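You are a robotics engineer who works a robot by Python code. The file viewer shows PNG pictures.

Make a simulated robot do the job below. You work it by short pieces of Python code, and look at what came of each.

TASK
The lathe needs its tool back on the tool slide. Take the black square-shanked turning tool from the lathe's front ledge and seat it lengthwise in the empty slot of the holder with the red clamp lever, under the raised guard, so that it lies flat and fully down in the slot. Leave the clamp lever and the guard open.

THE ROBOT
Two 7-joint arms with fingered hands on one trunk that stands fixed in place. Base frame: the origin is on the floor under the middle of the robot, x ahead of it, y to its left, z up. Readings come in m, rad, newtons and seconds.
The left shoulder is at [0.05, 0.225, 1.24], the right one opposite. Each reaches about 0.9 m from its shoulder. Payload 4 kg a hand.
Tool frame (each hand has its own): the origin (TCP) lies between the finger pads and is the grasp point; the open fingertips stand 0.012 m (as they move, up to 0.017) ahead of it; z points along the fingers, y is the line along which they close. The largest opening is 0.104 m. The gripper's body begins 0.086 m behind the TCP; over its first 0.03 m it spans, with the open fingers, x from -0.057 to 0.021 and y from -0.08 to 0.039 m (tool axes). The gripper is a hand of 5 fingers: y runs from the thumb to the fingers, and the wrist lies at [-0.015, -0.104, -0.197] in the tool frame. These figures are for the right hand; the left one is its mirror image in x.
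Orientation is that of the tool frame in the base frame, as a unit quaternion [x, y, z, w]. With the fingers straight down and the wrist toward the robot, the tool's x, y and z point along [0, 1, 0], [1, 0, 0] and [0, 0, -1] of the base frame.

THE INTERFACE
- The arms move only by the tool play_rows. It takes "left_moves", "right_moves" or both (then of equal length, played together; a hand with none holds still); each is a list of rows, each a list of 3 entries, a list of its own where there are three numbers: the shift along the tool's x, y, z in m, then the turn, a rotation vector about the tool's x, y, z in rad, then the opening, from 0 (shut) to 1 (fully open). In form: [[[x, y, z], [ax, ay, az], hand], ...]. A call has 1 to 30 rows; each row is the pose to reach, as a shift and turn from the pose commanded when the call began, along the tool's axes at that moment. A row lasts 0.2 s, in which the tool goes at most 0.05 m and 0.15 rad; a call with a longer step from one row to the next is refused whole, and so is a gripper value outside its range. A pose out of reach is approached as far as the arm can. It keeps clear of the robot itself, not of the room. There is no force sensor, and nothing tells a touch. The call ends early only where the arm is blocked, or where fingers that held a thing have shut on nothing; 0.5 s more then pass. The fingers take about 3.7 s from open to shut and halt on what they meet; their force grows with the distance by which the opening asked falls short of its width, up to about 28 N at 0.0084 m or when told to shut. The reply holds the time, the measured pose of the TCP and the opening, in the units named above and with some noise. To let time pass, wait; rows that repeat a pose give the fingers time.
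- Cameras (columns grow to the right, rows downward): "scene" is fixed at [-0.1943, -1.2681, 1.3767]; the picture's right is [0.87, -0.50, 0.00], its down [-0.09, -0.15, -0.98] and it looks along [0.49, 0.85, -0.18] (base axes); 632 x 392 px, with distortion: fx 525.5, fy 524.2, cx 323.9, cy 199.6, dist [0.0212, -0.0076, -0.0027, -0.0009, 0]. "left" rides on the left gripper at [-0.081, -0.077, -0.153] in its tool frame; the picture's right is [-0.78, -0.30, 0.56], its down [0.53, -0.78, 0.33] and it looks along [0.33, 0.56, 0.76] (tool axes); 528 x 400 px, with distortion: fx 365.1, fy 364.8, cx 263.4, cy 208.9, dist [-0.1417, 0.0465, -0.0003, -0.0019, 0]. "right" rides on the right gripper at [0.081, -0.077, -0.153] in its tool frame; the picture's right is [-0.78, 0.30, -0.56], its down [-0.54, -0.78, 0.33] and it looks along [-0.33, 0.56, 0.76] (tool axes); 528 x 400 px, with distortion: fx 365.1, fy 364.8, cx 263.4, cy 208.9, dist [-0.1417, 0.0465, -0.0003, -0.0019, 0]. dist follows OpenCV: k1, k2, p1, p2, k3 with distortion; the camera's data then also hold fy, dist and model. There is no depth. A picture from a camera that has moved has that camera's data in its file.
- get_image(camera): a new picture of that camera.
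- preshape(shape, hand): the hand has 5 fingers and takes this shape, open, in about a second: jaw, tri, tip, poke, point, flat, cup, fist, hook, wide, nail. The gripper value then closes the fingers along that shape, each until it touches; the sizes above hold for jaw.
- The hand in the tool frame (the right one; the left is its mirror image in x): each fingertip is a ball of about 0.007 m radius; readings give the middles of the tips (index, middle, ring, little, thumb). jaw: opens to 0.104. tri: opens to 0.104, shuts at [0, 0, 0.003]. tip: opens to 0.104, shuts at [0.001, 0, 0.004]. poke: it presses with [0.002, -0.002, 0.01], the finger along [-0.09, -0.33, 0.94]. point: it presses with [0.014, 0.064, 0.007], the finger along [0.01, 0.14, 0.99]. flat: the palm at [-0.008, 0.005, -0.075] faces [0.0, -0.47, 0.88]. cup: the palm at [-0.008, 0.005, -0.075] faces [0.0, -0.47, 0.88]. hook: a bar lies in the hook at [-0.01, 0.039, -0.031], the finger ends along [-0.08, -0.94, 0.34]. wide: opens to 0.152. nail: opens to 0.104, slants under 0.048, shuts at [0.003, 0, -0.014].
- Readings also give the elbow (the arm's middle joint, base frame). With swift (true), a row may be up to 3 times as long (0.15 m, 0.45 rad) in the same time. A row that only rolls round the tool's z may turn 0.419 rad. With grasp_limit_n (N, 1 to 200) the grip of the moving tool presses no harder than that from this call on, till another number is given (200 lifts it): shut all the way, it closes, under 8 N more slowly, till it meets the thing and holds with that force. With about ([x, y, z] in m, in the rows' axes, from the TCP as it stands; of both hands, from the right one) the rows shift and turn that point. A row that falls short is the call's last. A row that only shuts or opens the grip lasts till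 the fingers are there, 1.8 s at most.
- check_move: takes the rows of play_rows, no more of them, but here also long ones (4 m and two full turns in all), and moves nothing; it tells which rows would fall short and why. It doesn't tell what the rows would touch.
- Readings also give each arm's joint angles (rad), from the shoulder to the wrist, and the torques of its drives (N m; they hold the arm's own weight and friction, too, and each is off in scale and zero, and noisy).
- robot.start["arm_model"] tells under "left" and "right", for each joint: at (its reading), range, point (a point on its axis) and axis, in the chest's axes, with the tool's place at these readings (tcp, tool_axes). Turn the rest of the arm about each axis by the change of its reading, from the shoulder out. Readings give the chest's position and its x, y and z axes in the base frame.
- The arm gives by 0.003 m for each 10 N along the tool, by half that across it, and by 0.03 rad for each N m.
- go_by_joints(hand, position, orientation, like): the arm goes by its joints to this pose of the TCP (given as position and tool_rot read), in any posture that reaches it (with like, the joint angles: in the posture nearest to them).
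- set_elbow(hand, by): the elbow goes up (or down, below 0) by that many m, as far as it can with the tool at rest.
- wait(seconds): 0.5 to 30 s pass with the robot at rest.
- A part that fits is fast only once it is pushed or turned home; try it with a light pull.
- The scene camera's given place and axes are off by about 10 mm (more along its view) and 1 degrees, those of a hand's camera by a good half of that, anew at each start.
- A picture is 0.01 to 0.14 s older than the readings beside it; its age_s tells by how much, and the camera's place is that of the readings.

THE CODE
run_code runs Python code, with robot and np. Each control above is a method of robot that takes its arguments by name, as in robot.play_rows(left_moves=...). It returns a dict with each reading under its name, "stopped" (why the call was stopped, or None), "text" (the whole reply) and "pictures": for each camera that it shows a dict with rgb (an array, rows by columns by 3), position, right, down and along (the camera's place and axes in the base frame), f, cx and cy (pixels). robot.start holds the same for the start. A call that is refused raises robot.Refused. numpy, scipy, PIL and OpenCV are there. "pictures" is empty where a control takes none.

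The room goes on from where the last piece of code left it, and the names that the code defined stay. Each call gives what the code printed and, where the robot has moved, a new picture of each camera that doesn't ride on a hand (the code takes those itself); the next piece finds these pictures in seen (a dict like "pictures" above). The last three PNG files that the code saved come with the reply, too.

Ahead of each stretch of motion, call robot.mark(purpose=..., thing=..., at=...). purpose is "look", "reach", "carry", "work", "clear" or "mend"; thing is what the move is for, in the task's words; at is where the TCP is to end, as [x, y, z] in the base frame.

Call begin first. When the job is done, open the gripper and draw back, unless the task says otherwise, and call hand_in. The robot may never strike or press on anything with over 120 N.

Request:
begin()

```text
The code runs in /workdir/runs/start0.
time: 0.0
left_position: [0.3529, 0.1687, 1.2662]
left_tool_rot: [0.654, 0.757, 0.0, 0.0]
left_opening: 0.1034
left_shape: jaw
left_fingertips: [[-0.0056, 0.0569, 0.0037], [0.0111, 0.0588, 0.0044], [0.0283, 0.0601, -0.0003], [0.0428, 0.0571, -0.0189], [0.0006, -0.059, 0.0014]]
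left_joint angles: [-0.068, 2.398, 0.84, 2.337, 1.96, -1.216, 1.395]
left_joint torques: [5.24, 5.67, 3.54, -5.34, -0.71, 0.07, 0.05]
left_elbow: [0.0793, 0.4505, 1.5048]
right_position: [0.6162, -0.177, 1.3044]
right_tool_rot: [0.654, 0.756, -0.001, -0.001]
right_opening: 0.1037
right_shape: jaw
right_fingertips: [[0.0061, 0.0587, 0.0026], [-0.0112, 0.0589, 0.0036], [-0.0278, 0.0592, 0.0], [-0.0431, 0.0572, -0.019], [-0.0004, -0.0586, 0.0013]]
right_joint angles: [2.155, 0.667, -1.681, 1.459, 1.606, -1.36, 0.668]
right_joint torques: [13.11, -1.33, 8.11, -1.68, -0.3, 0.65, -0.17]
right_elbow: [0.2908, -0.4214, 1.3986]
chest position: [-0.0002, -0.0004, 1.2413]
chest axes: [[1.0, 0.0, 0.0], [0.0, 1.0, 0.0], [0.0, 0.0, 1.0]]
at 0 s; pictures: scene
```

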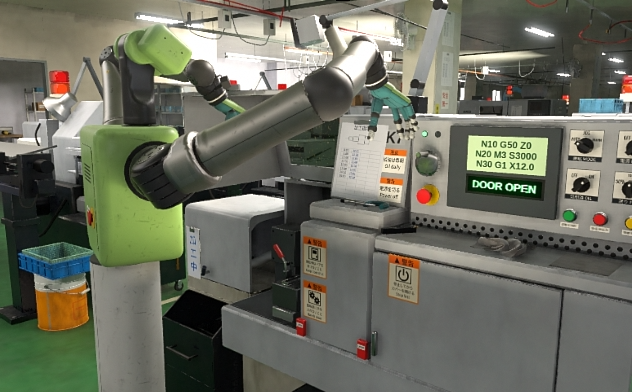

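```python
from PIL import Image
import json
print(robot.start.keys())
print(robot.start['arm_model'])
def sv(p,name,s=2):
    im=Image.fromarray(p['rgb']); im=im.resize((im.width*s,im.height*s),Image.LANCZOS); im.save(name)
P={}
for c in ['scene','left','right']:
    r=robot.get_image(camera=c)
    p=r['pictures'][c]; P[c]=p
    print(c,{k:v for k,v in p.items() if k!='rgb'})
    sv(p,c+'.png',2)
print(r['text'])
```

```text
dict_keys(['stopped', 'text', 'time', 'left_position', 'left_tool_rot', 'left_opening', 'left_shape', 'left_fingertips', 'left_joint angles', 'left_joint torques', 'left_elbow', 'right_position', 'right_tool_rot', 'right_opening', 'right_shape', 'right_fingertips', 'right_joint angles', 'right_joint torques', 'right_elbow', 'chest position', 'chest axes', 'pictures', 'arm_model'])
{'left': {'at': [-0.06789, 2.39721, 0.84003, 2.33665, 1.96018, -1.21649, 1.39522], 'range': [[-1.15192, 2.96706], [-0.40143, 2.56563], [-2.56563, 2.56563], [0.03491, 2.51327], [-2.86234, 2.86234], [-2.00713, 2.00713], [-3.00197, 3.00197]], 'point': [[0.05, 0.155, 0.0], [0.05, 0.225, 0.0], [0.0552, 0.2961, 0.0771], [0.0815, 0.4512, 0.266], [0.1416, 0.3621, 0.2641], [0.247, 0.1681, 0.224], [0.2798, 0.1729, 0.1801]], 'axis': [[0.0, -1.0, 0.0], [0.9977, 0.0, -0.0679], [-0.0499, -0.6775, -0.7338], [0.7122, 0.491, -0.5017], [-0.4701, 0.8644, 0.1785], [-0.7527, -0.287, -0.5926], [-0.5955, -0.0873, 0.7986]], 'slides': [False, False, False, False, False, False, False], 'tcp': [0.3526, 0.1684, 0.0268], 'tool_axes': [[-0.1451, 0.9894, 0.0], [0.9894, 0.1451, 0.0], [0.0, 0.0, -1.0]]}, 'right': {'at': [2.15548, 0.66741, -1.68093, 1.45822, 1.60553, -1.35996, 0.66776], 'range': [[-1.15192, 2.96706], [-0.40143, 2.56563], [-2.56563, 2.56563], [0.03491, 2.51327], [-2.86234, 2.86234], [-2.00713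, 2.00713], [-3.00197, 3.00197]], 'point': [[0.05, -0.155, 0.0], [0.05, -0.225, 0.0], [0.1188, -0.29, 0.0455], [0.2907, -0.426, 0.1567], [0.3704, -0.3655, 0.1959], [0.5148, -0.207, 0.2621], [0.5476, -0.2022, 0.2182]], 'axis': [[0.0, -1.0, 0.0], [0.552, 0.0, -0.8339], [0.655, -0.6189, 0.4336], [-0.4919, 0.0863, 0.8664], [0.6435, 0.7063, 0.295], [0.6032, -0.7052, 0.3726], [0.5954, 0.0873, -0.7987]], 'slides': [False, False, False, False, False, False, False], 'tcp': [0.616, -0.177, 0.0649], 'tool_axes': [[-0.145, 0.9894, 0.0], [0.9894, 0.145, 0.0], [0.0, 0.0, -1.0]]}}
scene {'position': array([-0.1943, -1.2681,  1.3767]), 'right': array([ 0.867 , -0.4983,  0.    ]), 'down': array([-0.0878, -0.1527, -0.9844]), 'along': array([ 0.4906,  0.8534, -0.1761]), 'f': 525.5, 'cx': 323.9, 'cy': 199.6, 'fy': 524.2, 'dist': array([ 0.0212, -0.0076, -0.0027, -0.0009,  0.    ]), 'model': 'radial', 'age_s': 0.041}
left {'position': array([0.2887, 0.0777, 1.4203]), 'right': array([-0.1802, -0.8115, -0.556 ]), 'down': array([-0.8467,  0.4156, -0.3322]), 'along': array([ 0.5006,  0.4109, -0.7619]), 'f': 365.1, 'cx': 263.4, 'cy': 208.9, 'fy': 364.8, 'dist': array([-0.1417,  0.0465, -0.0003, -0.0019,  0.    ]), 'model': 'radial', 'age_s': 0.02}
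right {'position': array([ 0.531 , -0.1081,  1.4573]), 'right': array([ 0.406 , -0.7248,  0.5566]), 'down': array([-0.6909, -0.6421, -0.3323]), 'along': array([ 0.5982, -0.2496, -0.7614]), 'f': 365.1, 'cx': 263.4, 'cy': 208.9, 'fy': 364.8, 'dist': array([-0.1417,  0.0465, -0.0003, -0.0019,  0.    ]), 'model': 'radial', 'age_s': 0.031}
taken
at 0 s; pictures: scene.png, left.png, right.png
```

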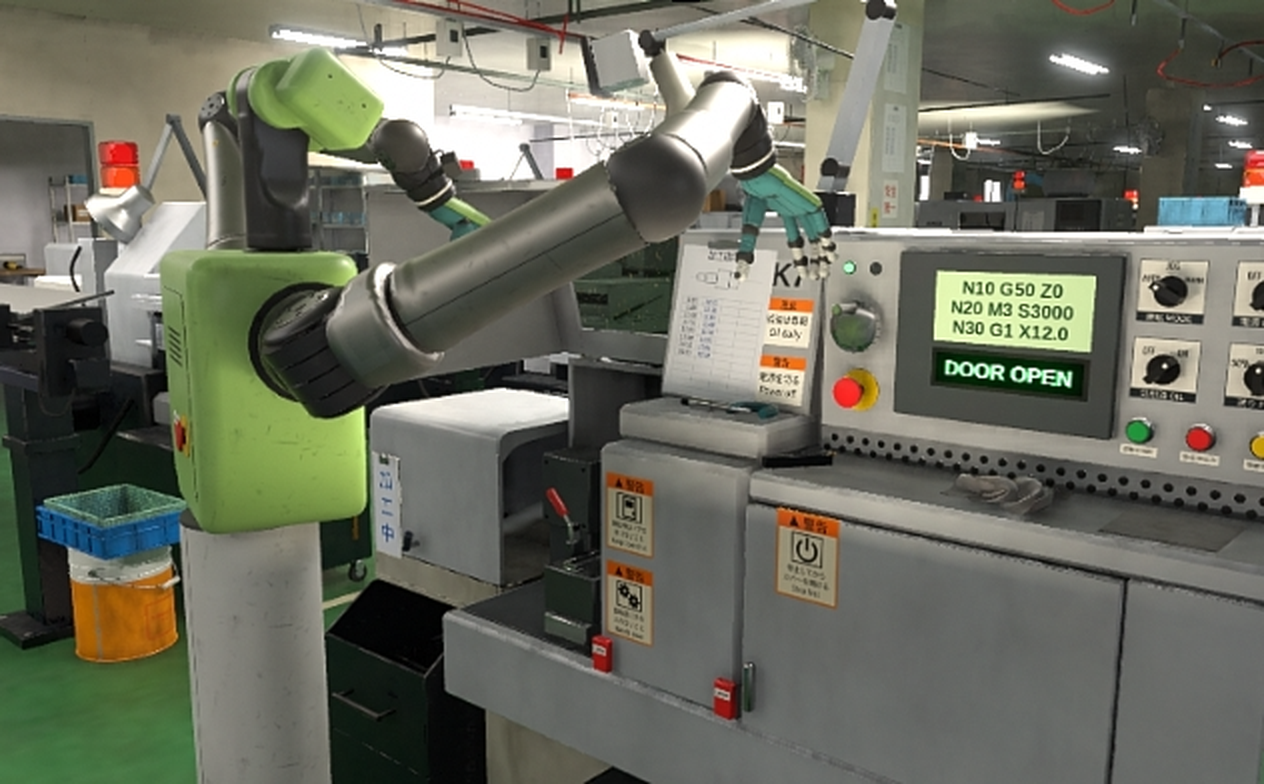

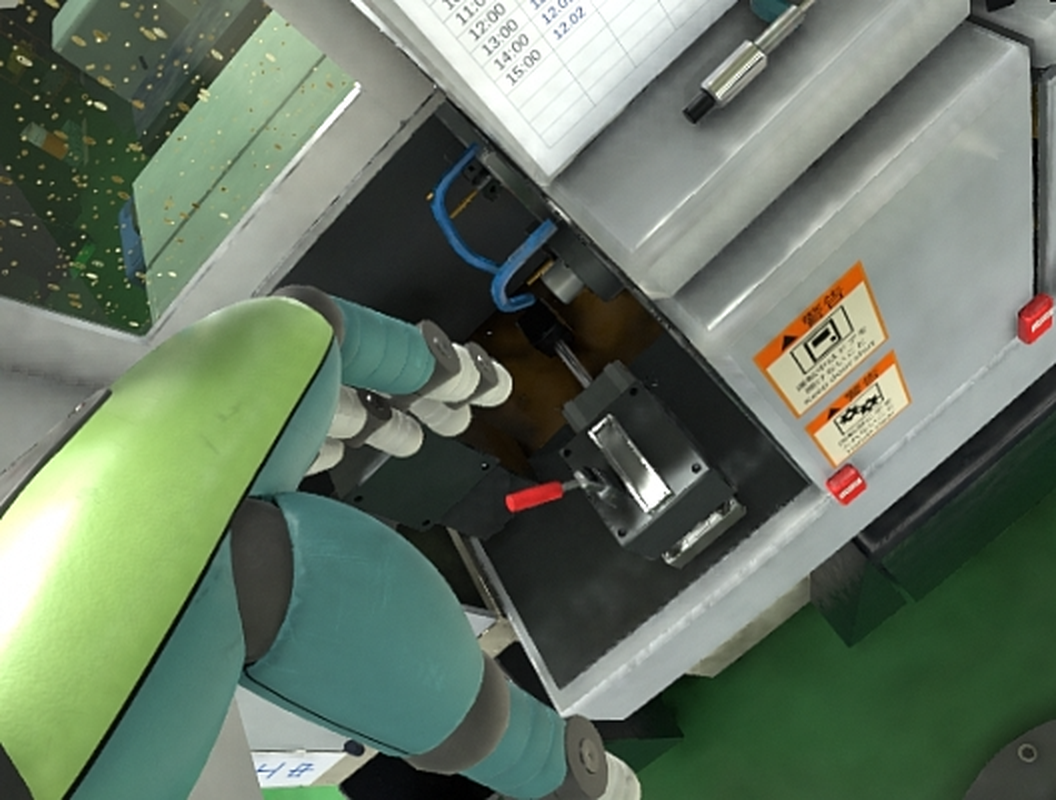

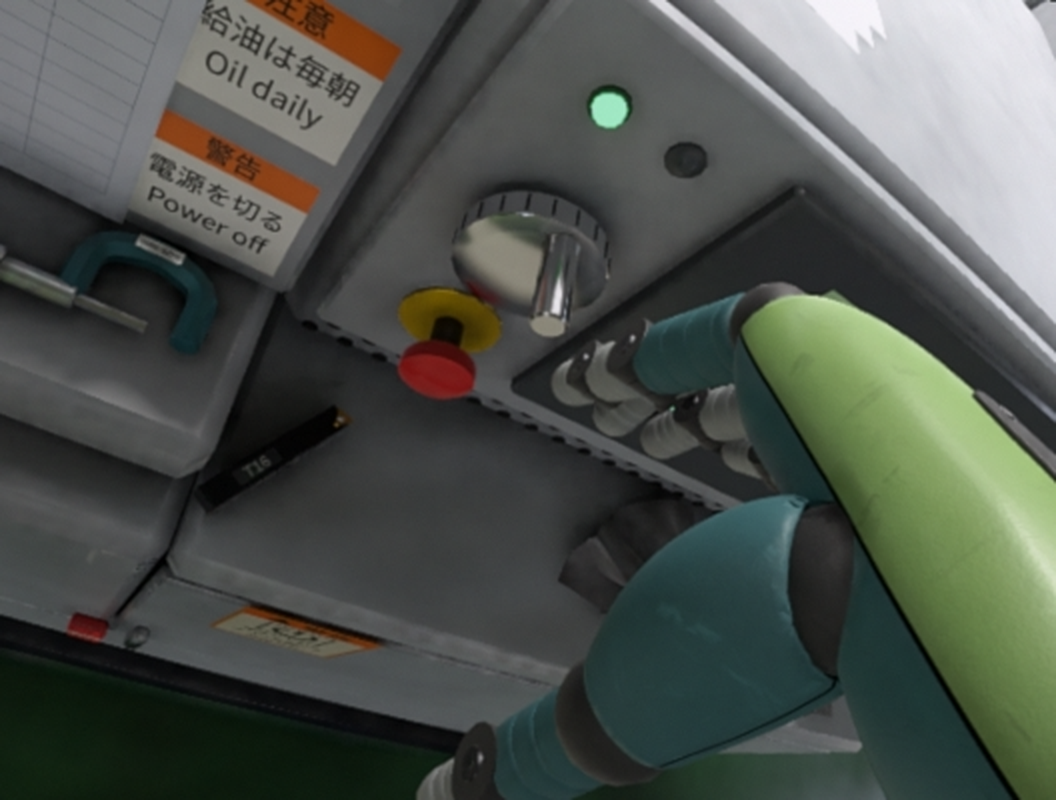

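```python
import cv2
from scipy.spatial.transform import Rotation as Rot
def crop(p,box,name,s=8,gamma=0.6,grid=True):
    x0,y0,x1,y1=box
    a=p['rgb'][y0:y1,x0:x1].astype(float)/255
    a=(a**gamma*255).astype(np.uint8)
    a=cv2.resize(a,None,fx=s,fy=s,interpolation=cv2.INTER_CUBIC)
    if grid:
        for x in range((x0//10+1)*10,x1,10):
            X=int((x-x0+0.5)*s); cv2.line(a,(X,0),(X,8),(255,255,0),1); cv2.putText(a,str(x),(X-12,20),0,0.4,(255,255,0),1)
        for y in range((y0//10+1)*10,y1,10):
            Y=int((y-y0+0.5)*s); cv2.line(a,(0,Y),(8,Y),(255,255,0),1); cv2.putText(a,str(y),(10,Y+4),0,0.4,(255,255,0),1)
    Image.fromarray(a).save(name)
    return a
def K(p): return np.array([[p['f'],0,p['cx']],[0,p['fy'],p['cy']],[0,0,1]])
def ray(p,u,v):
    n=cv2.undistortPointsIter(np.array([[[u,v]]],float),K(p),np.array(p['dist']),None,None,(3,50,1e-9))[0,0]
    d=p['right']*n[0]+p['down']*n[1]+p['along']
    return np.array(p['position']),d/np.linalg.norm(d)
def proj(p,X):
    X=np.atleast_2d(X)-p['position']
    c=np.stack([X@p['right'],X@p['down'],X@p['along']],1)
    return cv2.projectPoints(c,np.zeros(3),np.zeros(3),K(p),np.array(p['dist']))[0][:,0]
def tri(obs):
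    A=np.zeros((3,3));b=np.zeros(3)
    for p,u,v in obs:
        o,d=ray(p,u,v);M=np.eye(3)-np.outer(d,d);A+=M;b+=M@o
    X=np.linalg.solve(A,b)
    return X,[np.round(proj(p,X)[0]-[u,v],1) for p,u,v in obs]
def onz(p,u,v,z):
    o,d=ray(p,u,v); return o+d*(z-o[2])/d[2]
def avg(c,n=8):
    ims=[robot.get_image(camera=c)['pictures'][c] for i in range(n)]
    p=dict(ims[0]); p['rgb']=np.mean([i['rgb'] for i in ims],0).round().astype(np.uint8)
    for k in ['position','right','down','along']: p[k]=np.mean([i[k] for i in ims],0)
    return p
P0={c:avg(c) for c in ['scene','left','right']}
crop(P0['scene'],(360,200,440,255),'a.png',14)
crop(P0['right'],(80,180,200,290),'b.png',9)
crop(P0['left'],(240,160,390,300),'c.png',7)
```

```text
at 0 s; pictures: a.png, b.png, c.png
```

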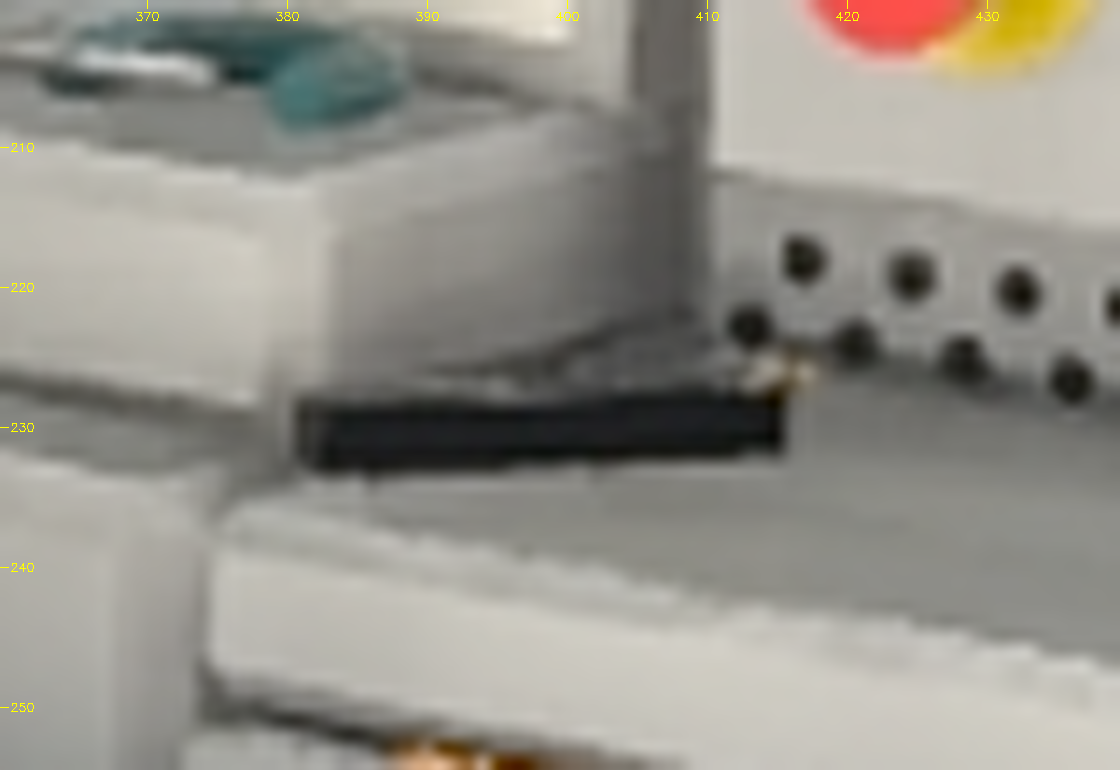

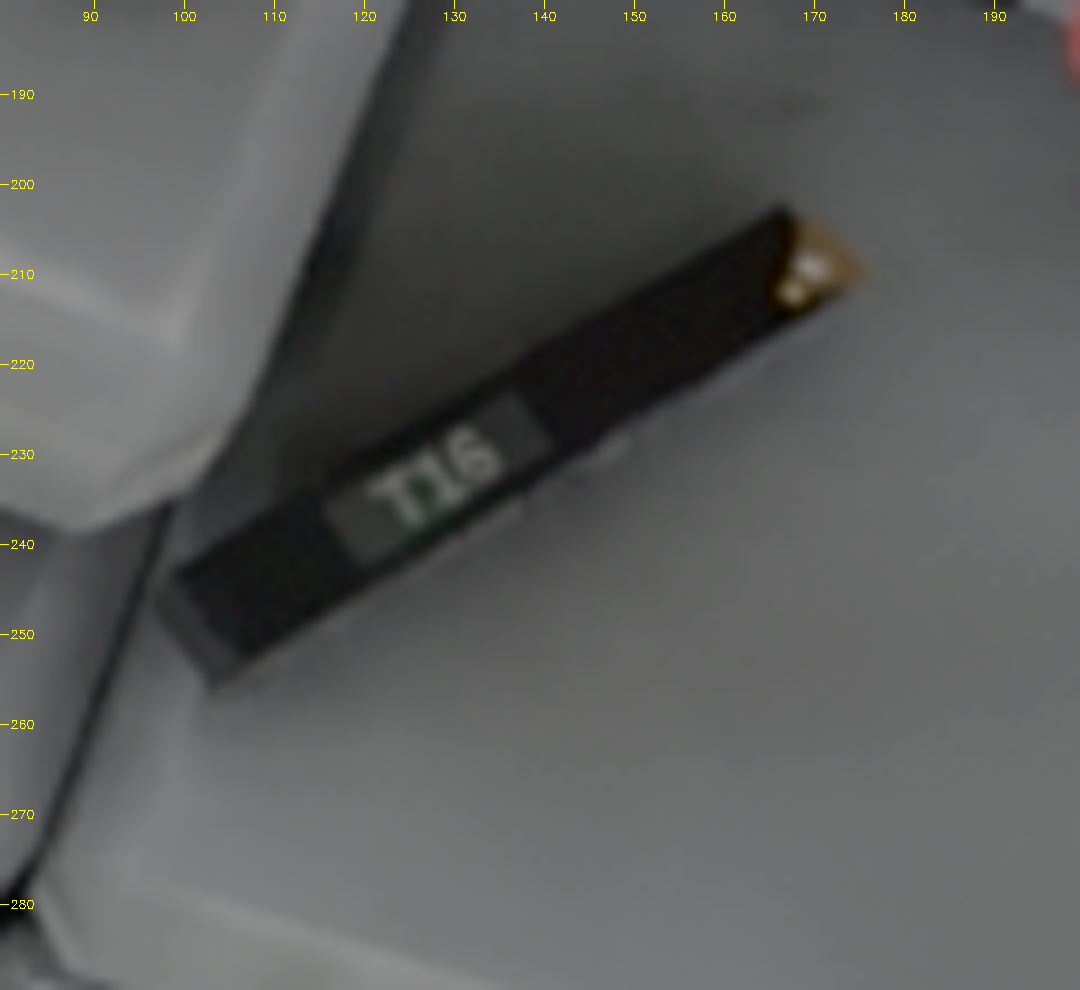

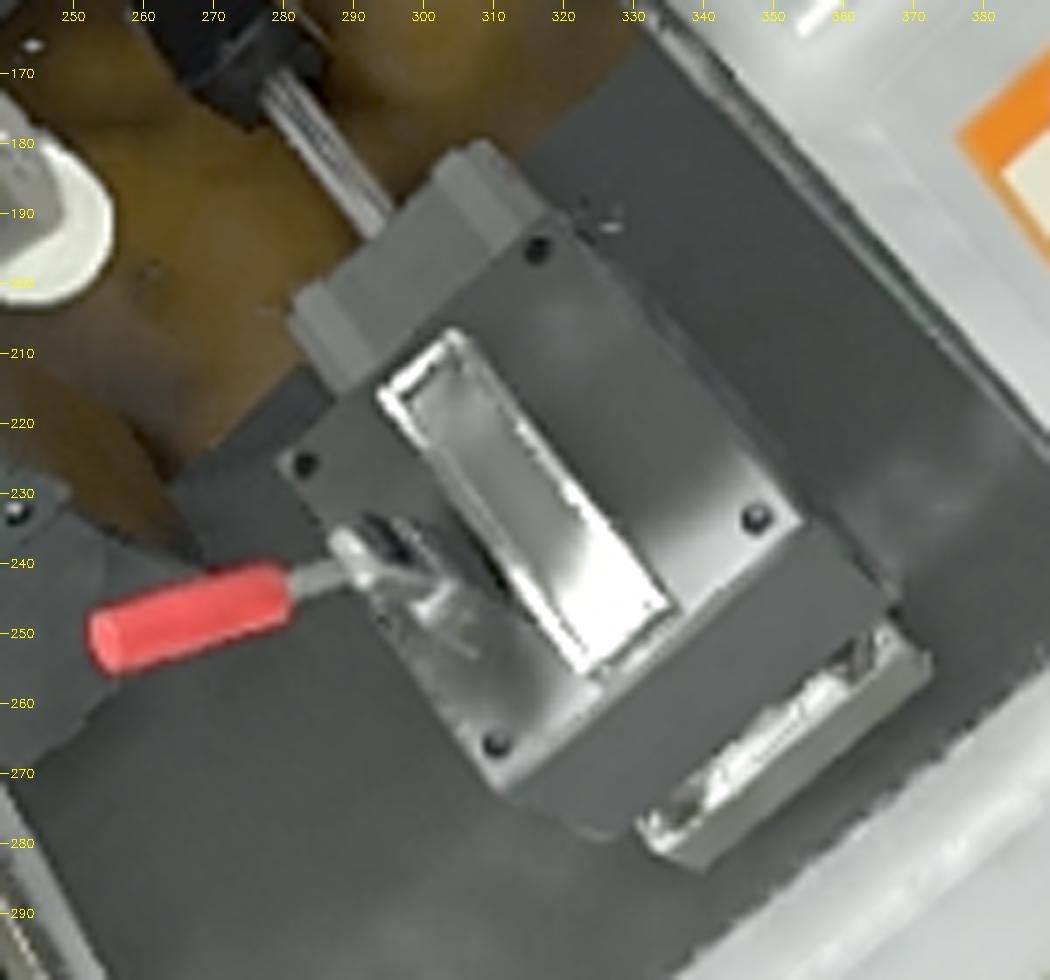

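```python
crop(P0['scene'],(255,220,335,340),'a.png',9)
crop(P0['scene'],(280,170,440,370),'b.png',5,gamma=0.8)
crop(P0['left'],(330,0,528,260),'c.png',4,gamma=0.9)
```

```text
at 0 s; pictures: a.png, b.png, c.png
```

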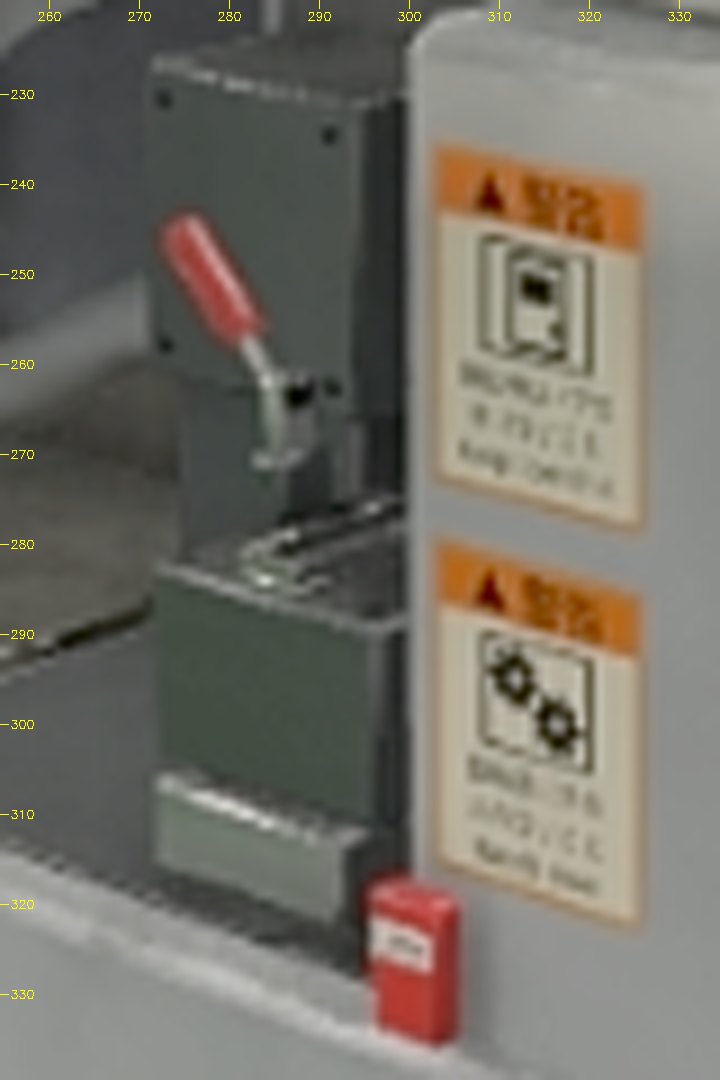

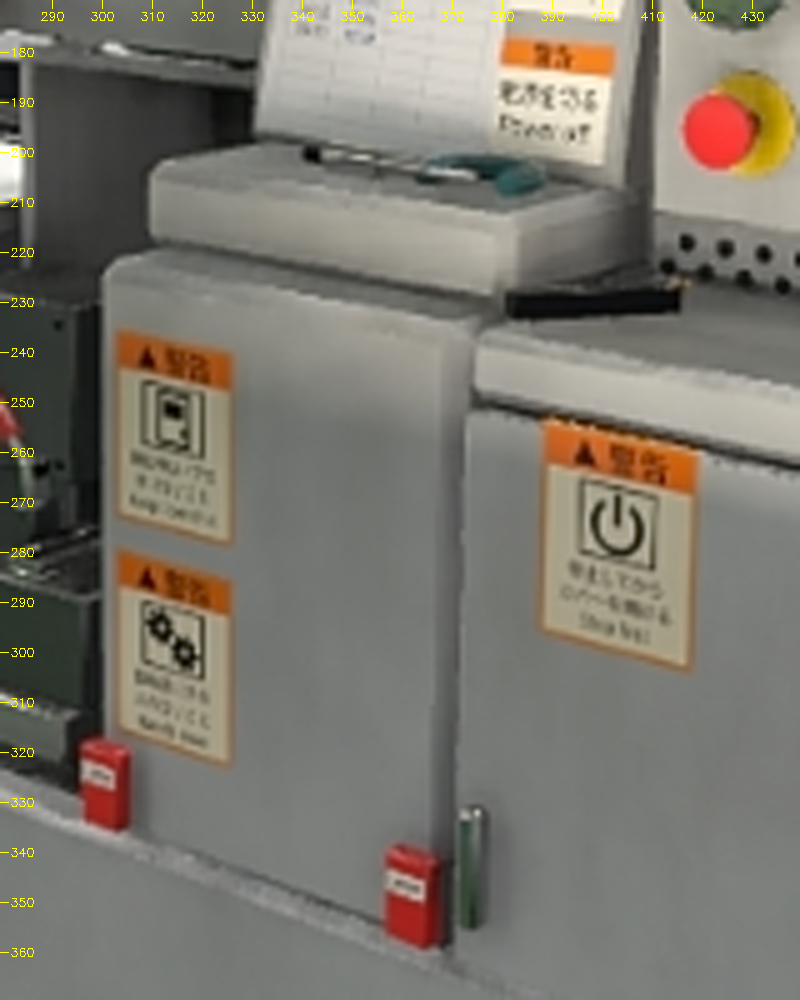

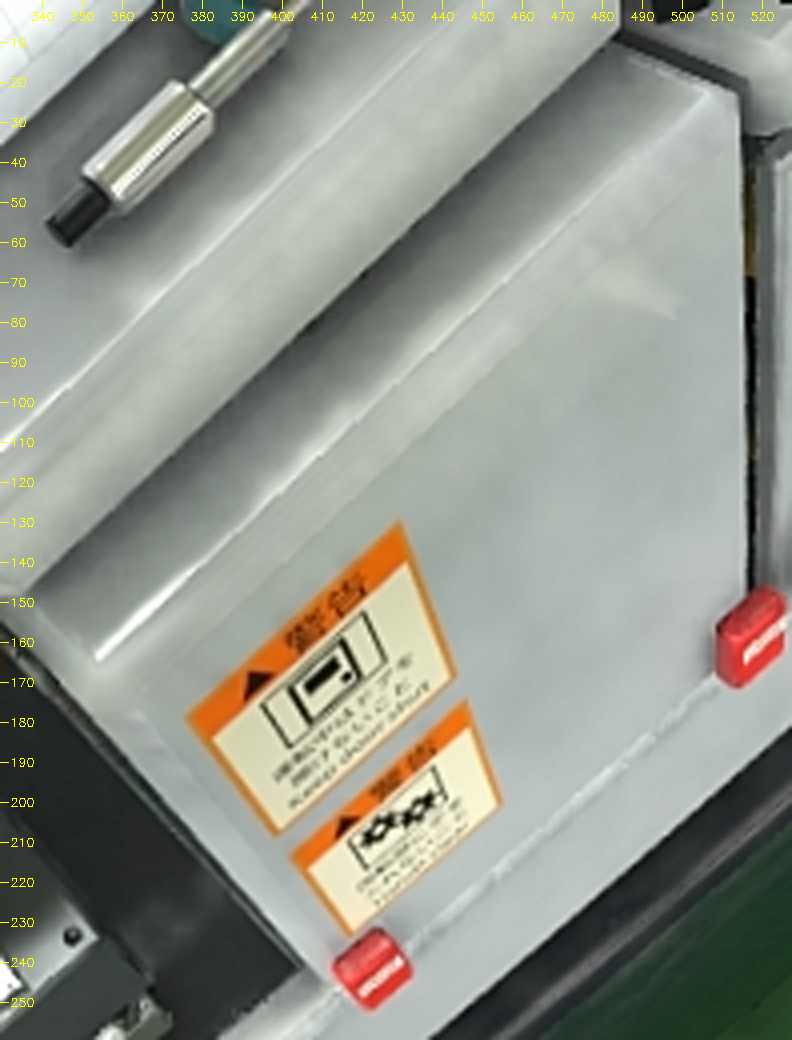

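```python
np.set_printoptions(precision=4,suppress=True)
S,L,R=P0['scene'],P0['left'],P0['right']
pts={
'lab1 TL':[(S,302.6,235.6),(L,375.7,178.8)],
'lab1 TR':[(S,326.2,240.2),(L,429.5,129.2)],
'lab1 BR':[(S,326.2,278.8),(L,443.6,168.8)],
'lab1 BL':[(S,302.6,273),(L,398.3,208.9)],
'lab2 TL':[(S,302.8,279.8),(L,401.6,213.5)],
'lab2 TR':[(S,326.2,285.8),(L,445.8,174.4)],
'lab2 BR':[(S,326.2,323),(L,455,200.5)],
'hold FL':[(S,272,282.5),(L,311,272.5)],
'hold FR':[(S,296,289.2),(L,354.2,234)],
'lever tip':[(S,274.5,244.5),(L,254.5,251.5)],
'lever base':[(S,281.7,256.6),(L,280.5,243.7)],
'mic end':[(S,340.5,200.3),(L,343.8,57.5)],
'tool insert':[(S,415.5,226),(R,170,209)],
'tool rear top R':[(S,383,228.3),(R,107,253)],
'tool rear bot R':[(S,383,233.3),(R,103.5,256)],
'estop':[(S,423.3,195.7),(R,218,186)],
'green':[(S,424.5,133.6),(R,304,53.5)],
'lab3 TL':[(S,388.3,253),(R,124,303)],
'lab3 TR':[(S,419.5,259.5),(R,190,322)],
'lab4 BR':[(S,400.3,202.8),(R,137,137)],
'lab4 TR':[(S,402.5,178.5),(R,159.5,93.3)],
}
for k,o in pts.items(): print(k,*tri(o))
```

```text
lab1 TL [0.538  0.1372 0.98  ] [array([ 0.2, -0.1]), array([0.1, 0.4])]
lab1 TR [0.5694 0.0466 0.9814] [array([ 0.1, -0. ]), array([0., 0.])]
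lab1 BR [0.5696 0.048  0.8601] [array([-0.2,  0.1]), array([-0. , -0.4])]
lab1 BL [0.5379 0.1383 0.8586] [array([ 0.3, -0.1]), array([0.1, 0.5])]
lab2 TL [0.5382 0.1386 0.836 ] [array([ 0.2, -0.1]), array([0. , 0.3])]
lab2 TR [0.5697 0.0479 0.8379] [array([-0.1,  0.1]), array([-0. , -0.4])]
lab2 BR [0.5699 0.0486 0.7175] [array([-0.2,  0.1]), array([-0. , -0.5])]
hold FL [0.5293 0.3553 0.7635] [array([ 0.3, -0.1]), array([0. , 0.4])]
hold FR [0.5679 0.2446 0.7665] [array([ 0.3, -0.1]), array([0. , 0.5])]
lever tip [0.5632 0.4031 0.8862] [array([ 0.3, -0.1]), array([0. , 0.5])]
lever base [0.5736 0.3653 0.8494] [array([ 0.4, -0.1]), array([0. , 0.7])]
mic end [0.6526 0.0994 1.088 ] [array([ 0.4, -0.4]), array([0.3, 1.2])]
tool insert [ 0.7573 -0.1365  1.0404] [array([ 0.4, -0.2]), array([-0.8,  0.3])]
tool rear top R [ 0.6627 -0.1116  1.0397] [array([ 0.6, -0.2]), array([-1.5,  0.5])]
tool rear bot R [ 0.6627 -0.1112  1.025 ] [array([ 0.4, -0.1]), array([-0.9,  0.3])]
estop [ 0.7673 -0.1549  1.1304] [array([ 0.7, -0.4]), array([-1.8,  0.7])]
green [ 0.7925 -0.1214  1.3017] [array([ 0.7, -0.9]), array([-3.4,  1.7])]
lab3 TL [ 0.642  -0.1668  0.9849] [array([ 0.9, -0.2]), array([-1.8,  0.7])]
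lab3 TR [ 0.674  -0.2547  0.9842] [array([ 0.2, -0.1]), array([-0.2,  0.1])]
lab4 BR [ 0.7702 -0.0514  1.0935] [array([ 1. , -0.4]), array([-2.6,  0.8])]
lab4 TR [ 0.7797 -0.0462  1.1654] [array([ 0.9, -0.5]), array([-2.8,  0.9])]
at 0 s; pictures: none, as the robot has not moved
```

```python
th=np.radians(19.2)
U=np.array([np.cos(th),np.sin(th),0]);V=np.array([-np.sin(th),np.cos(th),0]);Z=np.array([0,0,1.])
RL=np.stack([U,V,Z],1)
def toL(X): return np.array(X)@RL
def frL(X): return np.array(X)@RL.T
for k,o in pts.items(): print(k,toL(tri(o)[0]))
def top(p,z,u0,u1,v0,v1,res,name,gamma=0.7,step=0.02):
    us=np.arange(u1,u0,-res);vs=np.arange(v1,v0,-res)
    g=np.stack(np.meshgrid(us,vs,indexing='ij'),-1)
    X=frL(np.concatenate([g,np.full(g.shape[:2]+(1,),z)],-1).reshape(-1,3))
    m=proj(p,X).reshape(len(us),len(vs),2).astype(np.float32)
    a=cv2.remap(p['rgb'],m[...,0],m[...,1],cv2.INTER_CUBIC)
    a=((a/255.)**gamma*255).astype(np.uint8)
    for u in np.arange(np.ceil(u0/step)*step,u1,step):
        Y=int((u1-u)/res);cv2.line(a,(0,Y),(10,Y),(255,255,0),1);cv2.putText(a,'%.2f'%u,(12,Y+4),0,0.4,(255,255,0),1)
        for v in np.arange(np.ceil(v0/step)*step,v1,step):
            cv2.circle(a,(int((v1-v)/res),Y),1,(0,255,255),-1)
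    for v in np.arange(np.ceil(v0/step)*step,v1,step):
        Xx=int((v1-v)/res);cv2.line(a,(Xx,0),(Xx,10),(255,255,0),1);cv2.putText(a,'%.2f'%v,(Xx-15,22),0,0.4,(255,255,0),1)
    Image.fromarray(a).save(name); return a
top(L,0.768,0.58,0.82,-0.02,0.22,0.00025,'a.png')
top(R,1.040,0.52,0.76,-0.48,-0.24,0.00025,'b.png')
crop(S,(150,40,370,240),'c.png',5,gamma=0.7)
```

```text
lab1 TL [ 0.5532 -0.0474  0.98  ]
lab1 TR [ 0.5531 -0.1432  0.9814]
lab1 BR [ 0.5537 -0.142   0.8601]
lab1 BL [ 0.5535 -0.0463  0.8586]
lab2 TL [ 0.5539 -0.0461  0.836 ]
lab2 TR [ 0.5537 -0.1421  0.8379]
lab2 BR [ 0.5542 -0.1415  0.7175]
hold FL [0.6167 0.1614 0.7635]
hold FR [0.6168 0.0442 0.7665]
lever tip [0.6644 0.1954 0.8862]
lever base [0.6618 0.1563 0.8494]
mic end [ 0.649  -0.1208  1.088 ]
tool insert [ 0.6702 -0.378   1.0404]
tool rear top R [ 0.5892 -0.3233  1.0397]
tool rear bot R [ 0.5892 -0.3229  1.025 ]
estop [ 0.6736 -0.3987  1.1304]
green [ 0.7085 -0.3753  1.3017]
lab3 TL [ 0.5514 -0.3687  0.9849]
lab3 TR [ 0.5528 -0.4622  0.9842]
lab4 BR [ 0.7105 -0.3019  1.0935]
lab4 TR [ 0.7211 -0.3001  1.1654]
at 0 s; pictures: a.png, b.png, c.png
```

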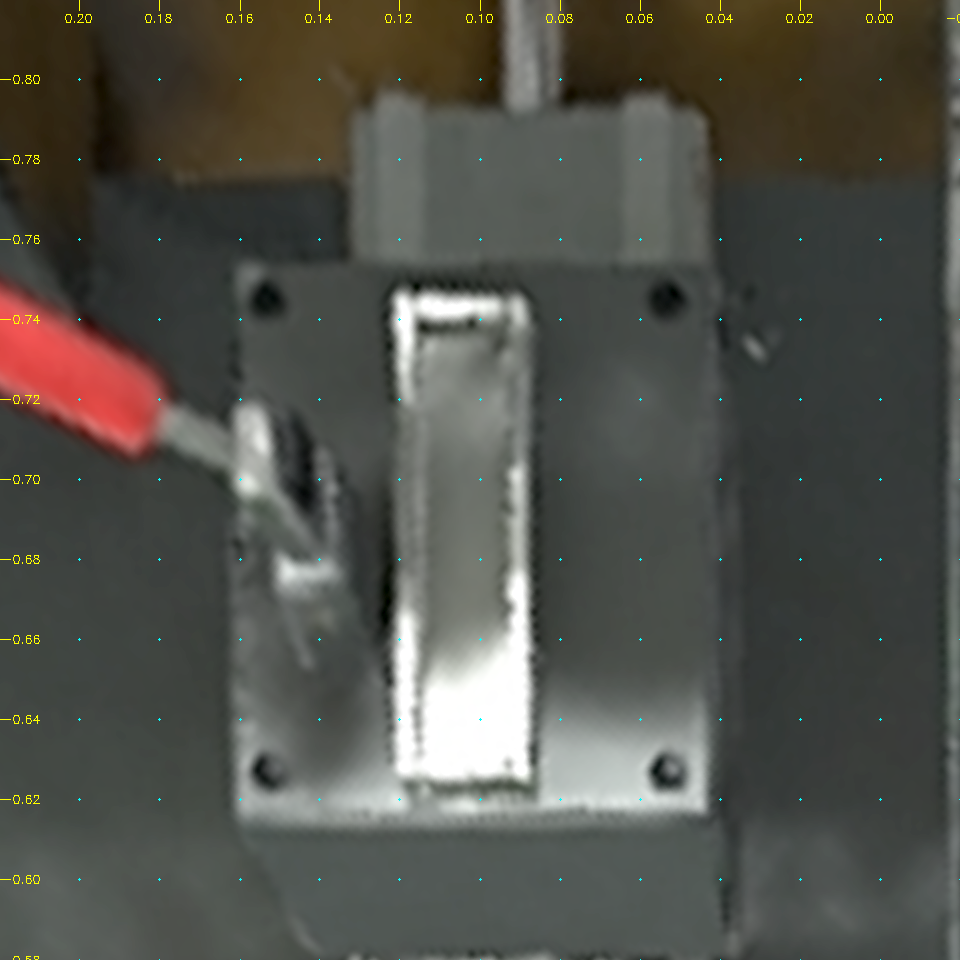

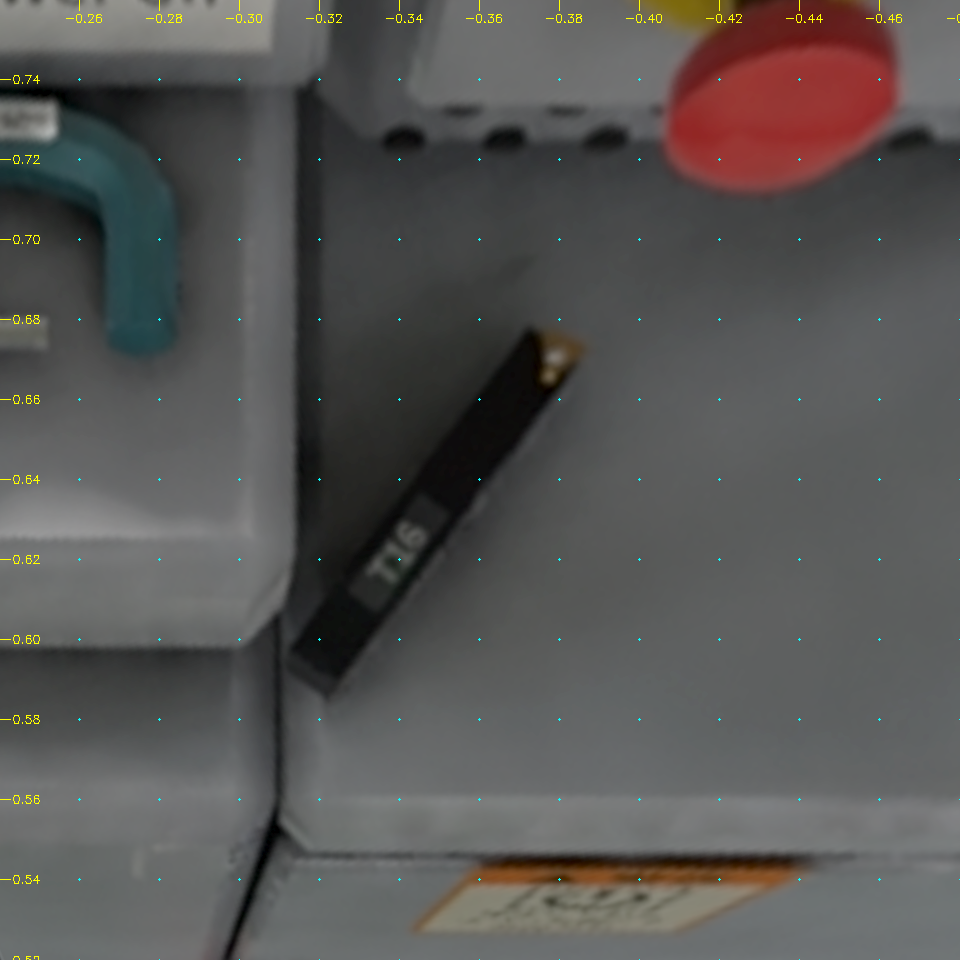

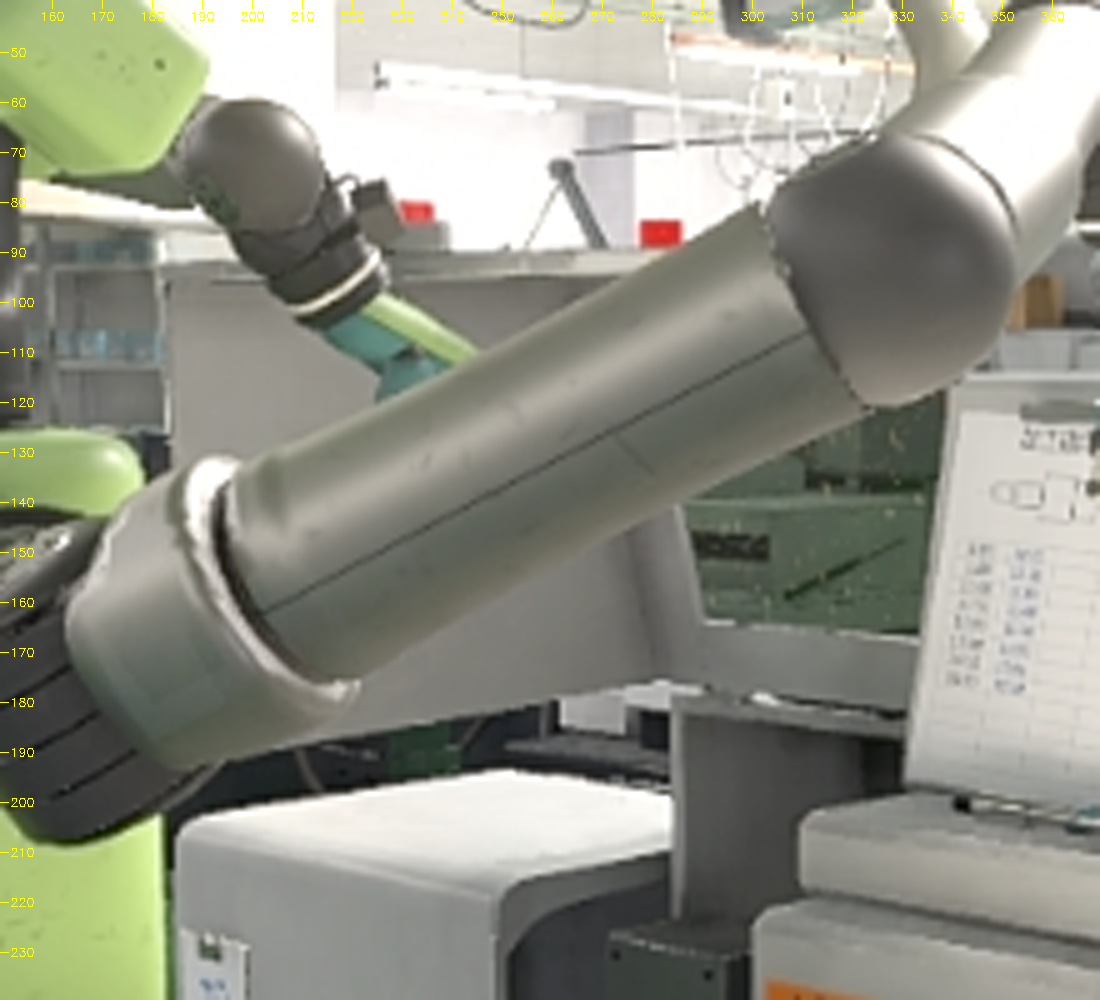

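```python
crop(L,(0,0,260,240),'a.png',4,gamma=0.8)
crop(L,(0,170,290,400),'b.png',4,gamma=0.6)
crop(S,(270,0,470,170),'c.png',6,gamma=0.9)
X,e=tri([(S,290,163),(L,74,166)]);print(X,toL(X),e)
```

```text
[0.7107 0.5629 1.1604] [0.8563 0.2979 1.1604] [array([ 1. , -0.9]), array([1.1, 2.8])]
at 0 s; pictures: a.png, b.png, c.png
```

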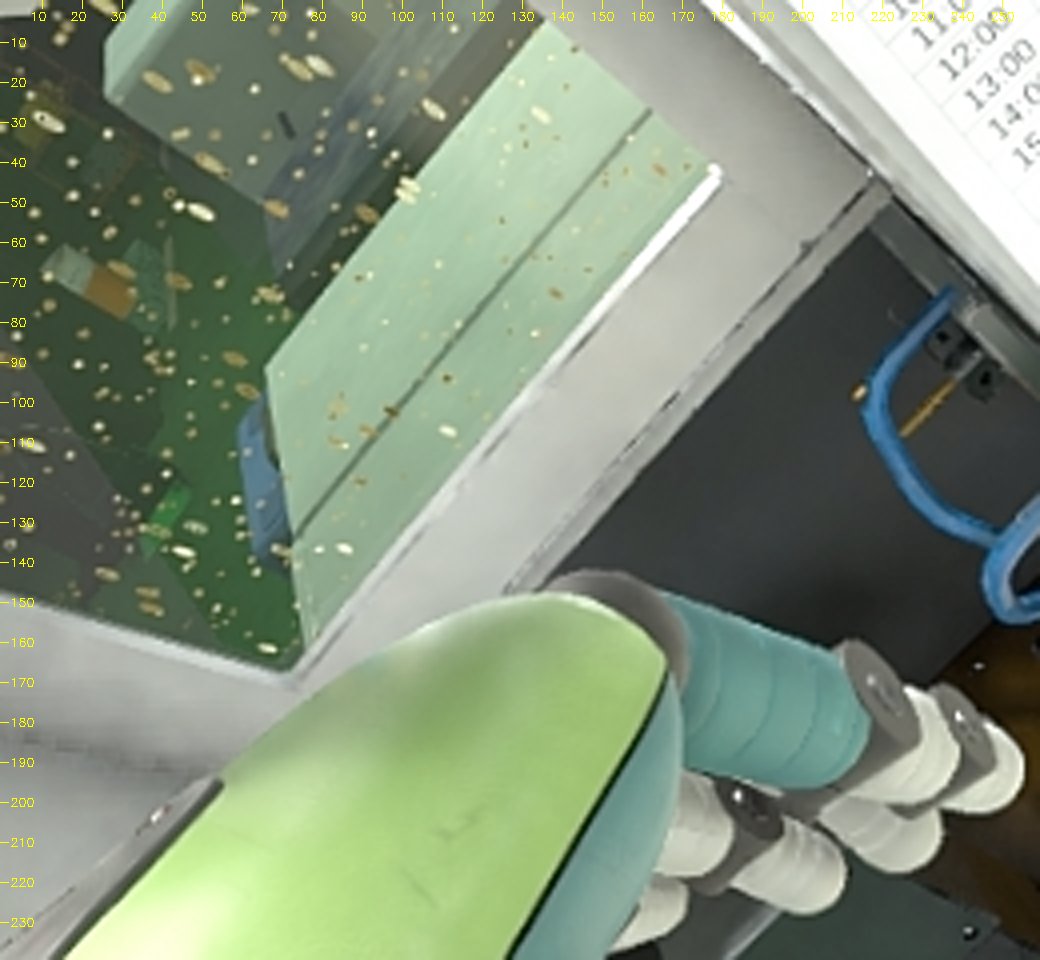

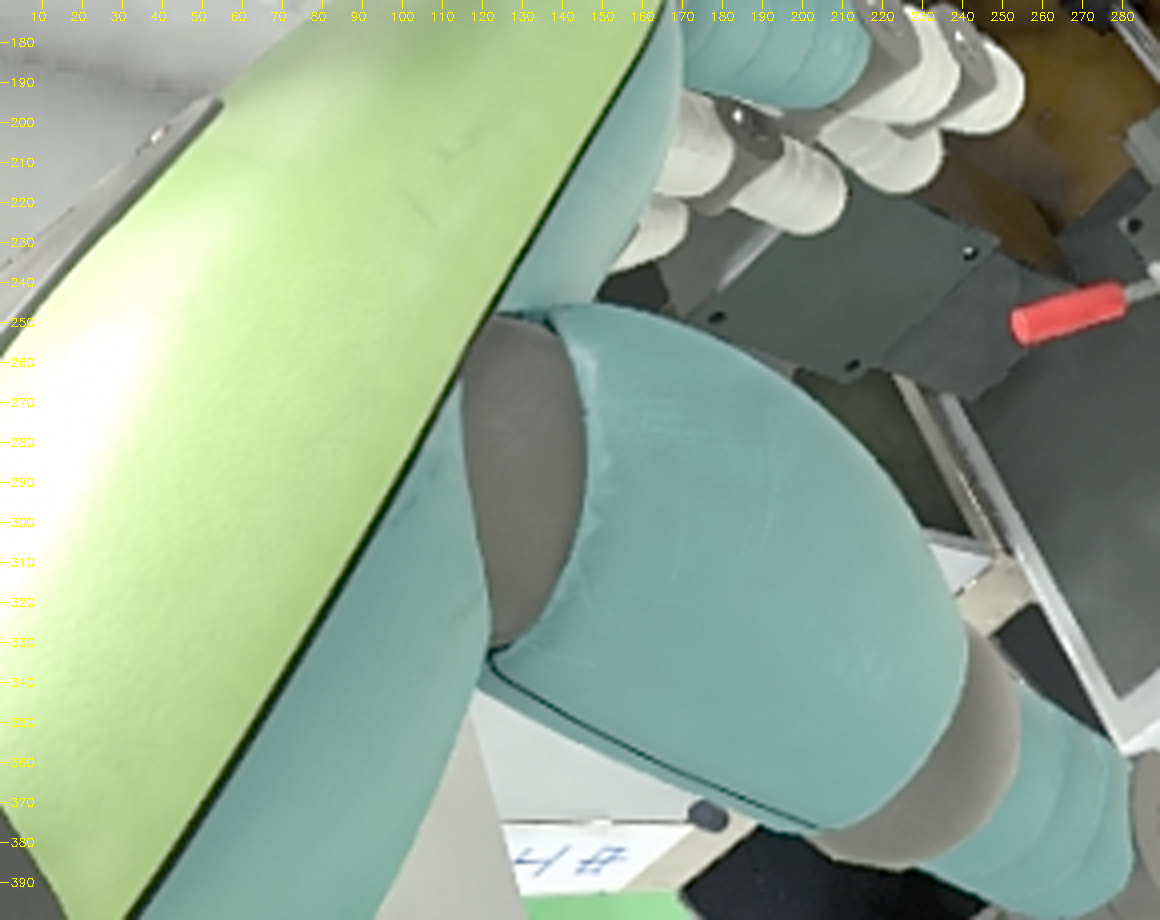

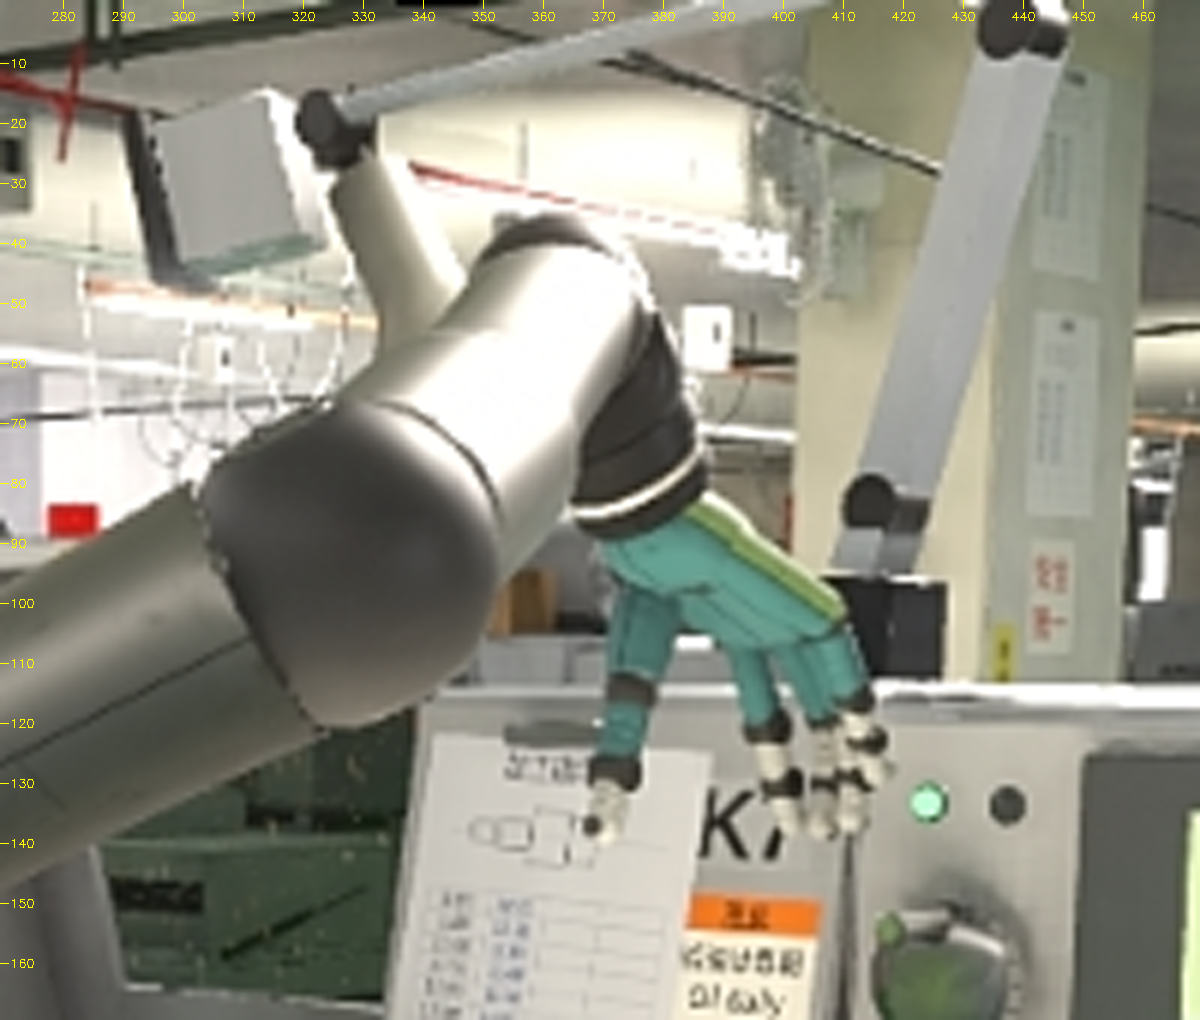

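```python
S=avg('scene',24);L=avg('left',24);R=avg('right',24)
crop(S,(266,240,306,295),'a.png',18,gamma=0.7)
crop(L,(272,200,342,265),'b.png',15,gamma=0.7)
def onL(p,u,v,ax,val):
    o,d=ray(p,u,v);o=toL(o);d=toL(d);return o+d*(val-o[ax])/d[ax]
for k,o in {'piece':[(S,285.3,270.6),(L,301,246.3)],'knob':[(S,287.7,263.2),(L,295.5,236.5)],'bend':[(S,284.5,262),(L,290,241)],'blk screw':[(S,272.7,230.5),(L,178.5,249)],'blk screw2':[(S,273,258),(L,213,261)],'blk3':[(S,291.5,262.5),(L,242,232.5)]}.items():
    X,e=tri(o);print(k,toL(X),e)
for px in [(184,95),(184,130),(195,192),(280,175),(275,145),(250,93)]: print(px,onL(S,*px,1,0.36))
for px in [(290,92),(305,92),(350,92)]: print(px,onL(S,*px,1,-0.02))
print(onL(L,180,42,0,0.856),onL(L,0,184,0,0.85),onL(L,55,192,0,0.856),onL(L,218,43,0,0.87))
```

```text
piece [0.6569 0.1369 0.8021] [array([-0.1,  0. ]), array([-0. , -0.3])]
knob [0.6635 0.1287 0.8301] [array([ 0.4, -0.1]), array([0. , 0.6])]
bend [0.6624 0.1427 0.8322] [array([ 0.5, -0.2]), array([0. , 0.9])]
blk screw [0.802  0.3475 0.8894] [array([ 0.5, -0.2]), array([0. , 0.9])]
blk screw2 [0.8002 0.3467 0.7764] [array([ 0.5, -0.2]), array([-0. ,  0.9])]
blk3 [0.8004 0.2431 0.7787] [array([ 0.7, -0.2]), array([0.1, 1.1])]
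(184, 95) [0.4266 0.36   1.4099]
(184, 130) [0.4199 0.36   1.2968]
(195, 192) [0.4517 0.36   1.0856]
(280, 175) [0.8564 0.36   1.1045]
(275, 145) [0.8318 0.36   1.2252]
(250, 93) [0.7102 0.36   1.4219]
(290, 92) [ 0.5322 -0.02    1.4162]
(305, 92) [ 0.5971 -0.02    1.4174]
(350, 92) [ 0.8186 -0.02    1.4216]
[0.856  0.0178 1.1629] [0.85   0.3782 1.2484] [0.856  0.3577 1.1632] [ 0.87   -0.022   1.1063]
at 0 s; pictures: a.png, b.png
```

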